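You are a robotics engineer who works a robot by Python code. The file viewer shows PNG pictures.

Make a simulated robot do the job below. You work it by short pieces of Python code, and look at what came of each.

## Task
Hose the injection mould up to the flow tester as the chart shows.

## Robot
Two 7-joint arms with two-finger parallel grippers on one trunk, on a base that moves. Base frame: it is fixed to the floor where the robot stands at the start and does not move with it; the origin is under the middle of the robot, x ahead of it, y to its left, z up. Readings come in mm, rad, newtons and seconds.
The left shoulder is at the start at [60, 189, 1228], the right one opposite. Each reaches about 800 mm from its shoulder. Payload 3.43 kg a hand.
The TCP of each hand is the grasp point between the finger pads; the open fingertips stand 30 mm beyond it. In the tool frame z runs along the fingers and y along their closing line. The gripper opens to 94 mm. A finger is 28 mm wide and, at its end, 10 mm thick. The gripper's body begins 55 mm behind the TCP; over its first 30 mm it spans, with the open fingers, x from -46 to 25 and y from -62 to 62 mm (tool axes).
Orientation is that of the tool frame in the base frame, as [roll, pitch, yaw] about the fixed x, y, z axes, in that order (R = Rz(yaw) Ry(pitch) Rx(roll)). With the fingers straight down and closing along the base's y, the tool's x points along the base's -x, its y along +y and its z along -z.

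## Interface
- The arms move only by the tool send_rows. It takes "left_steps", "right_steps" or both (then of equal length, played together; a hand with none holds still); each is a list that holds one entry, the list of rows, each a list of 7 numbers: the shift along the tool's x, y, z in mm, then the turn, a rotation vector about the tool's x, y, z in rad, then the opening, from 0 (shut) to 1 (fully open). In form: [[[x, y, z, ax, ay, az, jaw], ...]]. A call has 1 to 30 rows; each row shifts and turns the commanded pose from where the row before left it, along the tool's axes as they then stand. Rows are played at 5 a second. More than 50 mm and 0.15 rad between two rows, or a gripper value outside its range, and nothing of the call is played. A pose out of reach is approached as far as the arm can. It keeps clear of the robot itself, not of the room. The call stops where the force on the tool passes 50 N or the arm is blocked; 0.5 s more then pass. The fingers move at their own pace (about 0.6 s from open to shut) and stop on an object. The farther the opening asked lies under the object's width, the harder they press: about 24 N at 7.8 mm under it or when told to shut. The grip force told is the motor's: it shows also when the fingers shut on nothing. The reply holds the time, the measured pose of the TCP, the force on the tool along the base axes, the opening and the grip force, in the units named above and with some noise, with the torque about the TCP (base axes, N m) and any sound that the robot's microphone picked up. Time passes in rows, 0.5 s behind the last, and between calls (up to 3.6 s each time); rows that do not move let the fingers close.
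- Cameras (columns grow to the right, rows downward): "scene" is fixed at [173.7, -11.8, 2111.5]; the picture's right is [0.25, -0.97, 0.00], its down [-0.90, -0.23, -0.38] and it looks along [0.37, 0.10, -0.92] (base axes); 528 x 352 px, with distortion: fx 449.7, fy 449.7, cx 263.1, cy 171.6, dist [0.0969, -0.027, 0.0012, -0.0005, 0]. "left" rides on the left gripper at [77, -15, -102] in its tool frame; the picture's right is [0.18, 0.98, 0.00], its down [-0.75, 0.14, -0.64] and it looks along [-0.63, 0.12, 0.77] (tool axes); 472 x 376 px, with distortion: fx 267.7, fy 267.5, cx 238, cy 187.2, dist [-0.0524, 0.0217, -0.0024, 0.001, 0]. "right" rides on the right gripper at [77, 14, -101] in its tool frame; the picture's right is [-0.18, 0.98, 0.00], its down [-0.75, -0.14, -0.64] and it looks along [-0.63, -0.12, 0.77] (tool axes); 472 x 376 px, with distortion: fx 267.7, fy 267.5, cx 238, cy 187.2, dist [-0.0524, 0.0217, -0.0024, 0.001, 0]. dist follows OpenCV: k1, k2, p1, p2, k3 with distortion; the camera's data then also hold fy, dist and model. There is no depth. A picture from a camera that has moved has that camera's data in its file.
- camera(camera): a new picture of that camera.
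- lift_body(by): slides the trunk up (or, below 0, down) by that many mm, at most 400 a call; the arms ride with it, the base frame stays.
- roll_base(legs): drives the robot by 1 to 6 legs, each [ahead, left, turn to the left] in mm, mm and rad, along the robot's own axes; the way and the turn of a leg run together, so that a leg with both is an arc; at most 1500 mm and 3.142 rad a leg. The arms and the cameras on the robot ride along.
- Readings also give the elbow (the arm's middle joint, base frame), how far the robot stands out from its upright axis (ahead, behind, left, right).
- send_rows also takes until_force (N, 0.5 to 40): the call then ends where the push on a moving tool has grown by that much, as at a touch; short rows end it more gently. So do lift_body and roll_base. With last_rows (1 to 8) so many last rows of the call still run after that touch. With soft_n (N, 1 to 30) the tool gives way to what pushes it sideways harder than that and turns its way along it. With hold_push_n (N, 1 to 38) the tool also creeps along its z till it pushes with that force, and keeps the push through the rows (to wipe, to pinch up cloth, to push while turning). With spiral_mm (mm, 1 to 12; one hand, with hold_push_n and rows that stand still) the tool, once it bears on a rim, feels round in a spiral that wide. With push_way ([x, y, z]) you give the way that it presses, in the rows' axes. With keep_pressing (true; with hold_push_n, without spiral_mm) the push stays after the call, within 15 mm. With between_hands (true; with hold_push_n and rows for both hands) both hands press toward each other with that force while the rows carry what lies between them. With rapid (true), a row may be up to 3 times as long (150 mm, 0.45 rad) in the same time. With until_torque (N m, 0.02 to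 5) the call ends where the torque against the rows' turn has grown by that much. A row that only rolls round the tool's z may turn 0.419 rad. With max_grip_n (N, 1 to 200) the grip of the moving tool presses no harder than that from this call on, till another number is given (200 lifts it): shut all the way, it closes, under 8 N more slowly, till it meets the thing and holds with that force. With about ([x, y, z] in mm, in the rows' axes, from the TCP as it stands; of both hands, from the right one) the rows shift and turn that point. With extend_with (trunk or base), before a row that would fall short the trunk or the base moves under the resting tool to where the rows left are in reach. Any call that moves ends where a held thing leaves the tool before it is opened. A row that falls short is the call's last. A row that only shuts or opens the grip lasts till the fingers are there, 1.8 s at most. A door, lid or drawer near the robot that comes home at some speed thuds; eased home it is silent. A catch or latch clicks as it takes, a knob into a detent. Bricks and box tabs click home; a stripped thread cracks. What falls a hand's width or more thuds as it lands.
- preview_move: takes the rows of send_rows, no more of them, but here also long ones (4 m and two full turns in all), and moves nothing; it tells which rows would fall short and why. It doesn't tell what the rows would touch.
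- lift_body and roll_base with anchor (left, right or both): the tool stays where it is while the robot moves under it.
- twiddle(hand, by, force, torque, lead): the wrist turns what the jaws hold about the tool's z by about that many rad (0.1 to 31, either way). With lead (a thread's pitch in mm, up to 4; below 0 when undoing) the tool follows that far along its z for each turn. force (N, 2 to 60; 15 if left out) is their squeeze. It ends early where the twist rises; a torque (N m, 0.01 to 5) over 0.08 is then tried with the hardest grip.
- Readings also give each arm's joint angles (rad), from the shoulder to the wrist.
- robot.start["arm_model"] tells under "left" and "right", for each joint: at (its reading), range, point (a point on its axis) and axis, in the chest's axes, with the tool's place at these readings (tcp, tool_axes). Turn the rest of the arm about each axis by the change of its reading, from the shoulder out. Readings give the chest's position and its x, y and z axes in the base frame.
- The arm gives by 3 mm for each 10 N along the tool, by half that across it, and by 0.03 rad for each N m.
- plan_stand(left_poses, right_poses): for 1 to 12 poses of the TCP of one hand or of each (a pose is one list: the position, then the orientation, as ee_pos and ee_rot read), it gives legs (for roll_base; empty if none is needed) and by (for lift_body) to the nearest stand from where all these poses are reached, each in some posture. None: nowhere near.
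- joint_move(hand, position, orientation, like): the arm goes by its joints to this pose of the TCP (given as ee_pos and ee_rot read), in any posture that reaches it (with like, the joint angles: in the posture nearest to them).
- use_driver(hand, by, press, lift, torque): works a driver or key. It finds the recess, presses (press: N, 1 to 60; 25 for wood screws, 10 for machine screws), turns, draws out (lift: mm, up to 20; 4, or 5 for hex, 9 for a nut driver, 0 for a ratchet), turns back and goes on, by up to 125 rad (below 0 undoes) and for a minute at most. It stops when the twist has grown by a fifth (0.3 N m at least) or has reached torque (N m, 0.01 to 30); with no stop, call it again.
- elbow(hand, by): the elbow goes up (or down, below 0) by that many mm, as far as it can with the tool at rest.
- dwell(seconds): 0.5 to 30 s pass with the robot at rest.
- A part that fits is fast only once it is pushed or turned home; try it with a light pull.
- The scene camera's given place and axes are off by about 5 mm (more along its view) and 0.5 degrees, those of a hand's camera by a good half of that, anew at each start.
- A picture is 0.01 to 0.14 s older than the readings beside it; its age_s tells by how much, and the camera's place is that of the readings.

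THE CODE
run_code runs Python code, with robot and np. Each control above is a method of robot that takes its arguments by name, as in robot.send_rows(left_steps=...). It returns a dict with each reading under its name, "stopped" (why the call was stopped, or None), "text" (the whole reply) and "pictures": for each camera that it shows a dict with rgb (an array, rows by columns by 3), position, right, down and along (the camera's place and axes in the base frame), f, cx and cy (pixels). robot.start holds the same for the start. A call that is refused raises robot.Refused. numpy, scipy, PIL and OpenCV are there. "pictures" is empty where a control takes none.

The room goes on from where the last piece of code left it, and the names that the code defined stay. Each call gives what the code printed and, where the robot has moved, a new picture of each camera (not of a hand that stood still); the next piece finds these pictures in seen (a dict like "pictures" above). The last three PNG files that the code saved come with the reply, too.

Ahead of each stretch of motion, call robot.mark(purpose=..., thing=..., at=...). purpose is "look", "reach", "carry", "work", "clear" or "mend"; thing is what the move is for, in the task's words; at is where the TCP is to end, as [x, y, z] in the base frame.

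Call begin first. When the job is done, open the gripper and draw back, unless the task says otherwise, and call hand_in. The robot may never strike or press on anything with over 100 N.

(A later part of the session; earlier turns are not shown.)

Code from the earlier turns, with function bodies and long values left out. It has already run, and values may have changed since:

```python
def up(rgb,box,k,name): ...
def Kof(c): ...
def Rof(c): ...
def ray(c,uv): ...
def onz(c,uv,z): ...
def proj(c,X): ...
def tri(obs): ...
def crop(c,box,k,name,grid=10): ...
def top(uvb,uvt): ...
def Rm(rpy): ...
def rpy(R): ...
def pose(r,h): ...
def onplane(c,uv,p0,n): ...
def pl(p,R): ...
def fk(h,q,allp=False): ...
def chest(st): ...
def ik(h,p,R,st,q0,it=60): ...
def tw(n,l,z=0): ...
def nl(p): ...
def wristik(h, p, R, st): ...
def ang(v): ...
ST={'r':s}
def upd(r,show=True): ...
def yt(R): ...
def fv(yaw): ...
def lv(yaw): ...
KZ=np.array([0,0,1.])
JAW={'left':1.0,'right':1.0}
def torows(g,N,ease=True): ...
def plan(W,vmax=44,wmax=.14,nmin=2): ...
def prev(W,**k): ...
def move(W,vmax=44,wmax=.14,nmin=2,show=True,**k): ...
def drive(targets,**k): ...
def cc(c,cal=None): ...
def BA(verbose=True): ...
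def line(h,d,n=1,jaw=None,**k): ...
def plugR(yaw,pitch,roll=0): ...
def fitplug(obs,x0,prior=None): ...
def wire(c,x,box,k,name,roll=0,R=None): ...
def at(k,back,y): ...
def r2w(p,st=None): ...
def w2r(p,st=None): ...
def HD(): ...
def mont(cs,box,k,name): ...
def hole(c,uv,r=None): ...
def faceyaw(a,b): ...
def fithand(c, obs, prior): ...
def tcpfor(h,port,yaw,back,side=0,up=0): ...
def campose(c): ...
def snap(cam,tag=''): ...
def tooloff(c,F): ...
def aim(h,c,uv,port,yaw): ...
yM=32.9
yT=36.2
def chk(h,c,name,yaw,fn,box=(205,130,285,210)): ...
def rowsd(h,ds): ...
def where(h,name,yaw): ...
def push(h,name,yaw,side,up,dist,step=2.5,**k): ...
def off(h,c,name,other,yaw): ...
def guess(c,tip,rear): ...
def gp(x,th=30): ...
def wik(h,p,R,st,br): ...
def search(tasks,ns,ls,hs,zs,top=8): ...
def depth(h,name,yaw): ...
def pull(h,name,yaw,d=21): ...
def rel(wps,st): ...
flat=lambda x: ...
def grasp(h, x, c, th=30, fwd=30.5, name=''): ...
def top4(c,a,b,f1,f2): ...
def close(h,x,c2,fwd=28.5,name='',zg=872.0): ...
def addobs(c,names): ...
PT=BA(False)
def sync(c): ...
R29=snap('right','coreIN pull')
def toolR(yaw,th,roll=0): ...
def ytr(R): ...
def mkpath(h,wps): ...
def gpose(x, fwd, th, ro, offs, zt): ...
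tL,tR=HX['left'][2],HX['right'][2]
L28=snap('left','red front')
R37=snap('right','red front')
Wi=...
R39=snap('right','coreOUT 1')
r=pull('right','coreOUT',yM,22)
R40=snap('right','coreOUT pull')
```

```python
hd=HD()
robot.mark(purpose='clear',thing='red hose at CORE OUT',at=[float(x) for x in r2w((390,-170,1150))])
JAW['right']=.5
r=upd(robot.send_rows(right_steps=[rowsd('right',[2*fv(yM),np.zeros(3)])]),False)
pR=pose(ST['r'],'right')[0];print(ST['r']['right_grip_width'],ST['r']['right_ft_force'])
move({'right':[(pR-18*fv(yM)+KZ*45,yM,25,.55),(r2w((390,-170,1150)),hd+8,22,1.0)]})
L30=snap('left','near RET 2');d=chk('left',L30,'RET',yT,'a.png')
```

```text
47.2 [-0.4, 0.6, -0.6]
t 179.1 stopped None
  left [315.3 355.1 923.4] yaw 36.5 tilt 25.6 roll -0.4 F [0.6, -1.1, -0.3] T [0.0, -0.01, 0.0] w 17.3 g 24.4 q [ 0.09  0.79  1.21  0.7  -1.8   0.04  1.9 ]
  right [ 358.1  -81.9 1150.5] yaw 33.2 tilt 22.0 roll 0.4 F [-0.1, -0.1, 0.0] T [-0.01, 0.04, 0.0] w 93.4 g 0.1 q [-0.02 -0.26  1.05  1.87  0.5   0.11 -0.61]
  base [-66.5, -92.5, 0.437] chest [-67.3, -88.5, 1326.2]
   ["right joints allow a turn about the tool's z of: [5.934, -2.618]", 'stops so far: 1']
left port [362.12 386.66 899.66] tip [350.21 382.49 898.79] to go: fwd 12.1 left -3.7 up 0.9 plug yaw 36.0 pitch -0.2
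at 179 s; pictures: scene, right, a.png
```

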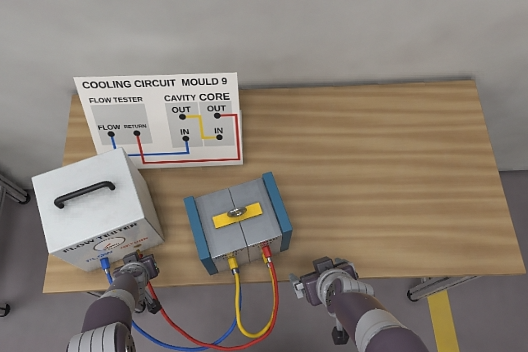

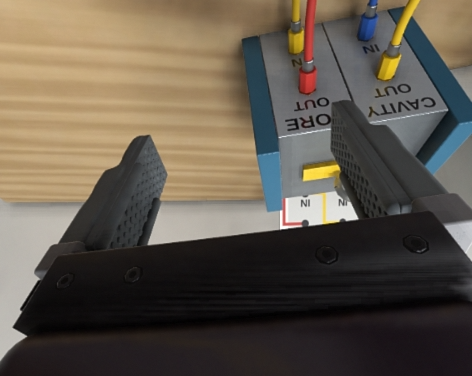

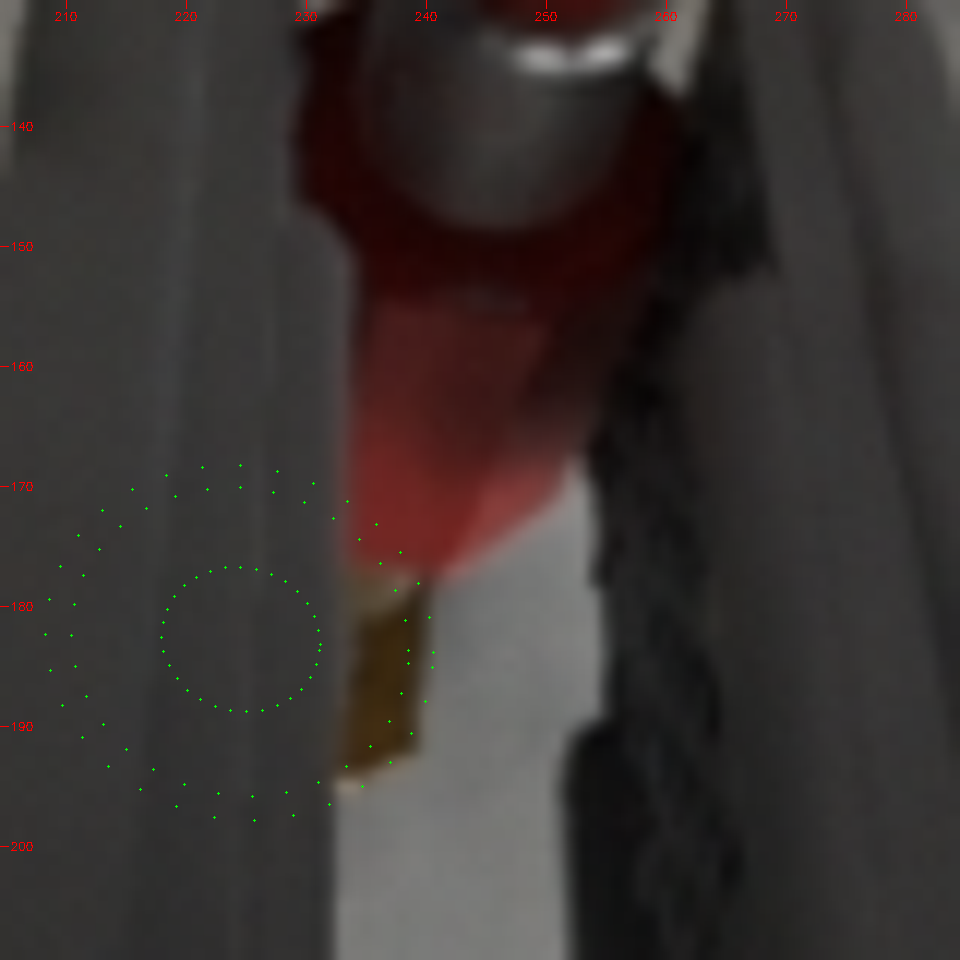

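```python
robot.mark(purpose='work',thing='red hose into RETURN',at=[float(x) for x in tcpfor('left',PT['RET'],yT,0)])
r=push('left','RET',yT,-2.9,1.5,21,until_force=9)
if depth('left','RET',yT)>-12.5 and (not r['stopped'] or 'force' in r['stopped']):
    r=push('left','RET',yT,0,0,24,step=2.,until_force=27)
L31=snap('left','RET 1');chk('left',L31,'RET',yT,'a.png',(200,105,290,195))
```

```text
t 181.3 stopped None
  left [332.7 364.5 924.1] yaw 36.7 tilt 25.7 roll -0.3 F [-4.9, -1.2, 3.6] T [0.03, 0.01, 0.09] w 17.3 g 23.9 q [ 0.09  0.9   1.    0.8  -1.77  0.04  1.87]
  right [ 357.8  -81.9 1150.5] yaw 33.1 tilt 22.1 roll 0.2 F [-0.3, 0.4, -0.8] T [-0.04, 0.02, 0.01] w 93.4 g 0.0 q [-0.02 -0.25  1.04  1.87  0.49  0.1  -0.6 ]
  base [-66.5, -92.5, 0.437] chest [-68.9, -89.9, 1324.5]
   ["left joints allow a turn about the tool's z of: [5.934, -2.793]", 'stops so far: 1']
  RET face rel port: fwd -7.4 left -0.9 up 0.9 | force fwd -4.7 left 1.9 up 3.6
t 184.2 stopped None
  left [341.2 369.4 923.8] yaw 36.4 tilt 24.0 roll -0.4 F [-19.4, -14.9, 3.1] T [-0.36, 0.47, -0.02] w 17.8 g 23.8 q [ 0.1   1.05  0.69  0.99 -1.72  0.03  1.82]
  right [ 354.7  -83.6 1153. ] yaw 33.1 tilt 22.0 roll 0.2 F [0.4, 0.5, 0.1] T [0.01, 0.01, 0.02] w 93.4 g 0.0 q [-0.02 -0.25  1.04  1.87  0.49  0.1  -0.6 ]
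  base [-66.5, -92.6, 0.437] chest [-72.3, -90.9, 1324.5]
   ["left joints allow a turn about the tool's z of: [5.934, -2.618]", 'heard: snap', 'stops so far: 1']
  RET face rel port: fwd 1.7 left -2.2 up -0.2 | force fwd -24.5 left -0.6 up 3.1
left port [362.12 386.66 899.66] tip [377.04 396.87 898.14] to go: fwd -18.1 left 0.6 up 1.5 plug yaw 35.8 pitch -1.9
at 184 s; pictures: scene, right, left, a.png
```

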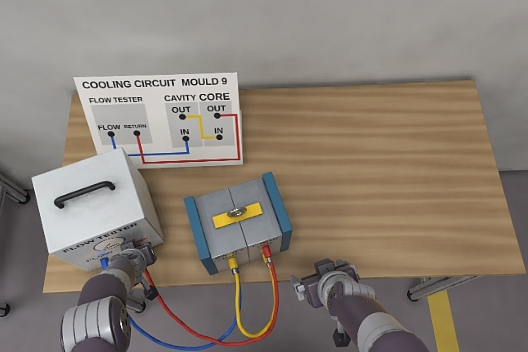

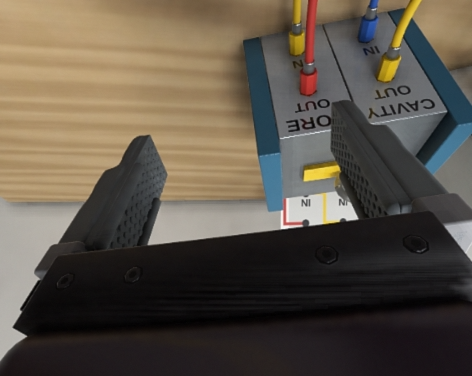

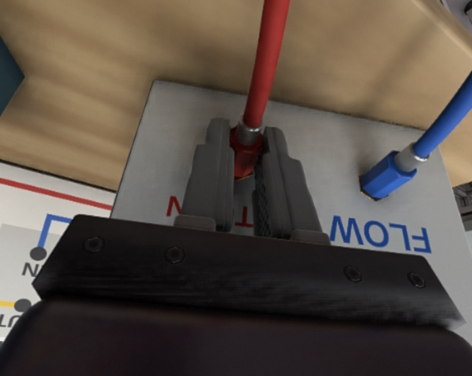

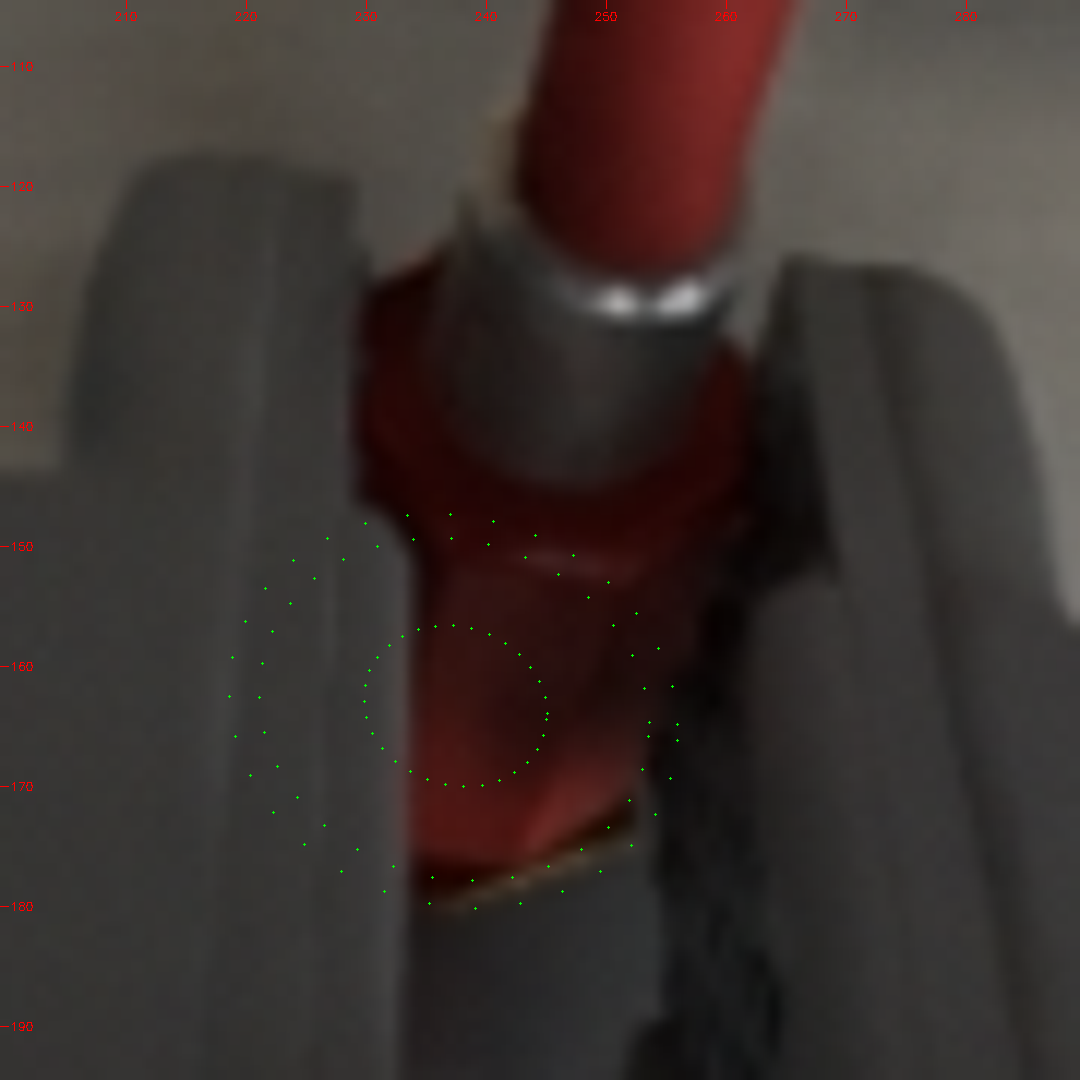

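```python
robot.mark(purpose='work',thing='red hose at RETURN, light pull',at=[float(x) for x in pose(ST['r'],'left')[0]])
r=pull('left','RET',yT,21)
L32=snap('left','RET pull')
f=np.array(r['left_ft_force'])@fv(yT)
if f>4 and depth('left','RET',yT)>-2:
    robot.mark(purpose='clear',thing='red hose at RETURN',at=[float(x) for x in r2w((410,200,1150))])
    JAW['left']=.5
    r=upd(robot.send_rows(left_steps=[rowsd('left',[2*fv(yT),np.zeros(3)])]),False)
    pL=pose(ST['r'],'left')[0];print(ST['r']['left_grip_width'],ST['r']['left_ft_force'])
    move({'left':[(pL-18*fv(yT)+KZ*45,yT,25,.55),(r2w((410,200,1150)),hd+8,21,1.0)]})
SF=snap('scene','final');LF=snap('left','final');RF=snap('right','final')
crop(SF,(20,140,340,352),4,'a.png');crop(LF,(0,0,472,200),3,'b.png');crop(RF,(230,0,472,140),5,'c.png')
```

```text
t 185.6 stopped None
  left [339.9 368.7 922.1] yaw 36.4 tilt 25.9 roll -0.3 F [8.5, 3.9, -3.0] T [-0.02, 0.02, 0.04] w 17.3 g 23.6 q [ 0.09  0.93  0.96  0.81 -1.74  0.04  1.84]
  right [ 357.7  -80.9 1150. ] yaw 33.2 tilt 21.9 roll 0.2 F [0.3, 0.1, 0.2] T [0.0, 0.02, 0.04] w 93.4 g 0.1 q [-0.02 -0.26  1.04  1.88  0.49  0.1  -0.61]
  base [-66.3, -92.3, 0.437] chest [-65.1, -88.1, 1325.7]
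   ["left joints allow a turn about the tool's z of: [5.934, -2.793]", 'stops so far: 1']
  RET face rel port: fwd 1.0 left -2.0 up -1.0 | force fwd 9.2 left -1.9 up -3.0
47.6 [0.4, -0.8, 0.3]
t 188.6 stopped None
  left [ 220.5  263.8 1151. ] yaw 33.4 tilt 21.0 roll 0.1 F [-0.4, -0.5, 1.1] T [0.04, -0.03, -0.01] w 93.9 g 0.0 q [-0.01  0.12  0.57  2.08 -1.53  0.06  1.68]
  right [ 356.9  -81.9 1150.6] yaw 33.2 tilt 21.9 roll 0.2 F [1.9, 0.4, 0.1] T [-0.02, 0.03, 0.03] w 93.4 g 0.1 q [-0.02 -0.25  1.04  1.88  0.49  0.1  -0.6 ]
  base [-66.5, -92.5, 0.437] chest [-67.6, -89.2, 1325.2]
   ["left joints allow a turn about the tool's z of: [5.585, -2.618]", 'stops so far: 1']
at 189 s; pictures: scene, right, left, a.png, b.png, c.png
```

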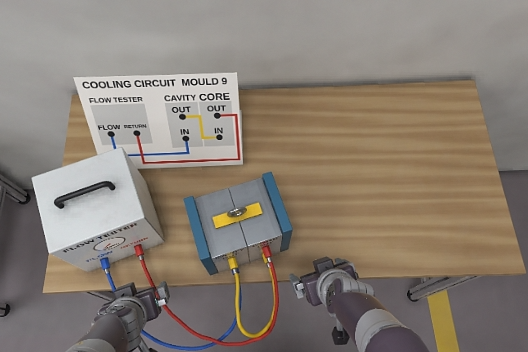

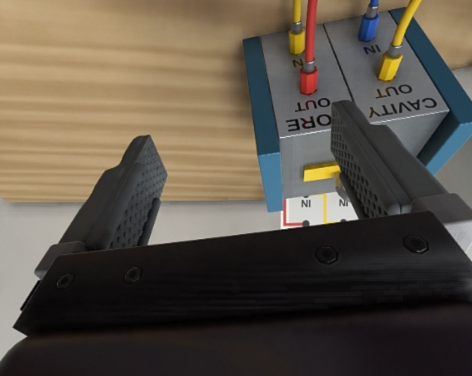

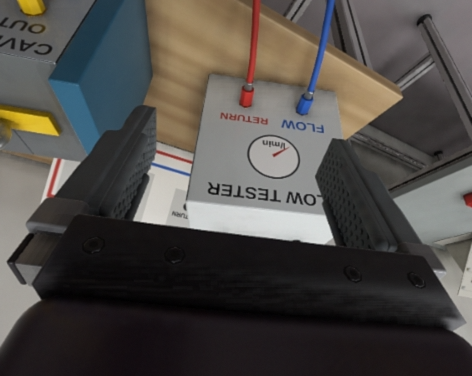

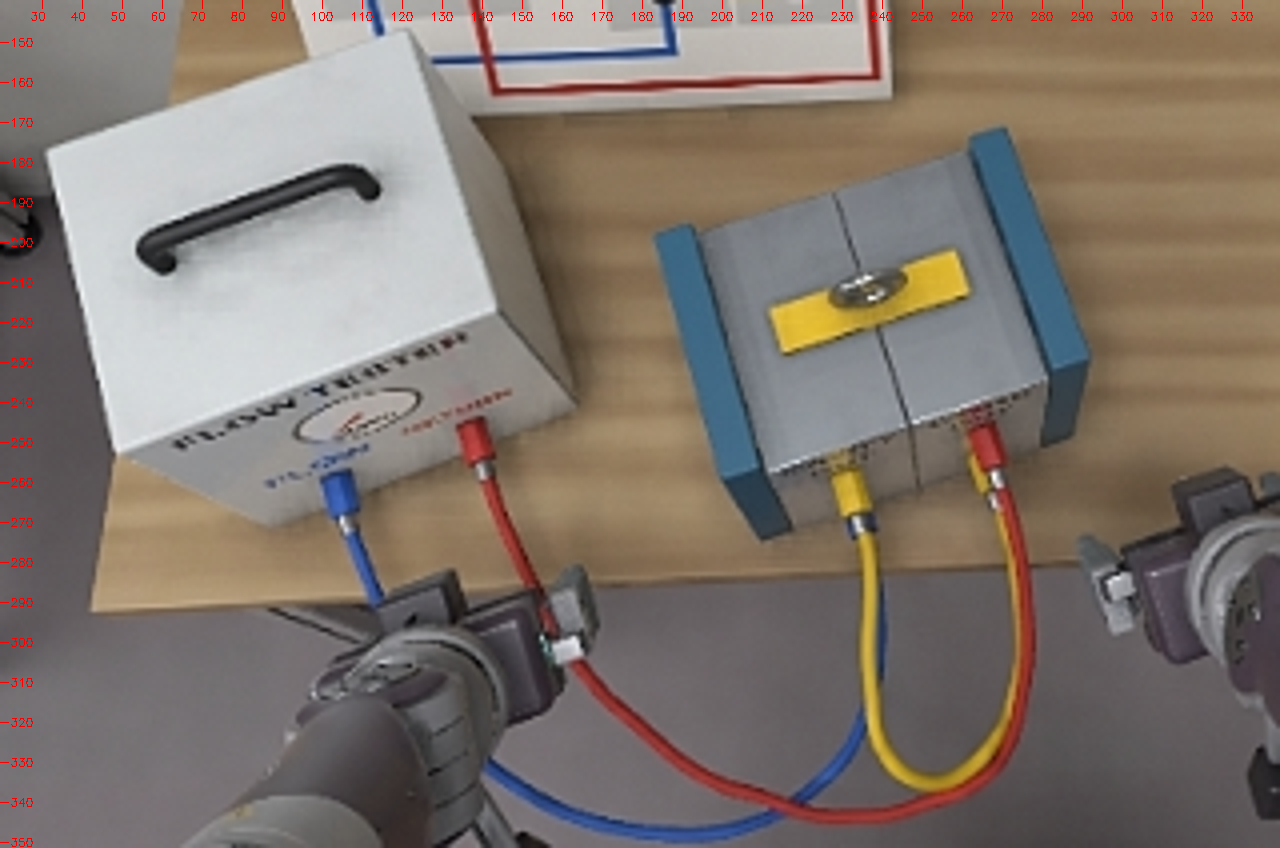

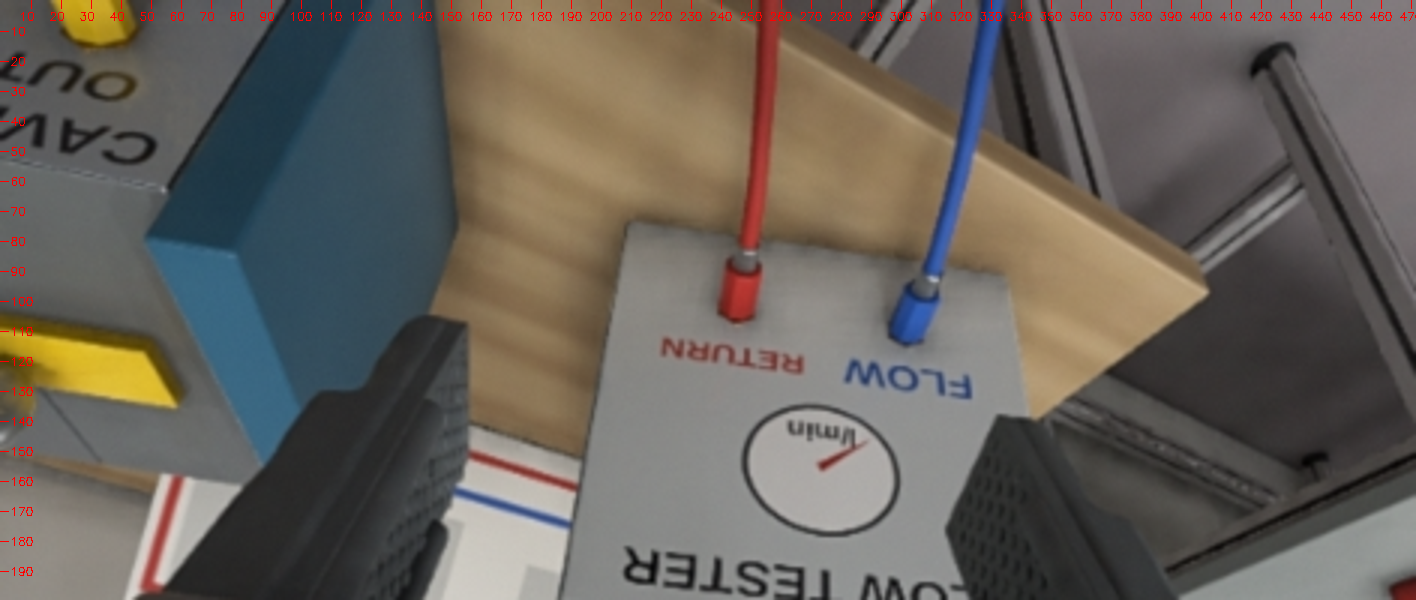

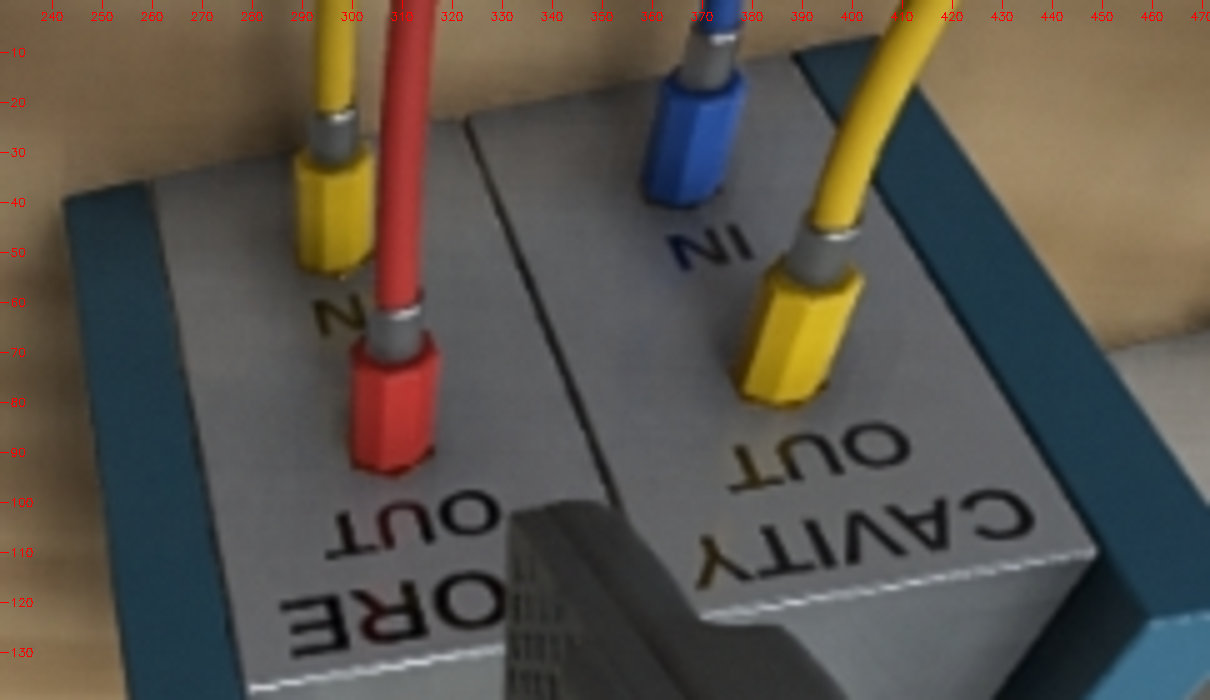

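Request:
hand_in()

```text
Handed in.
```

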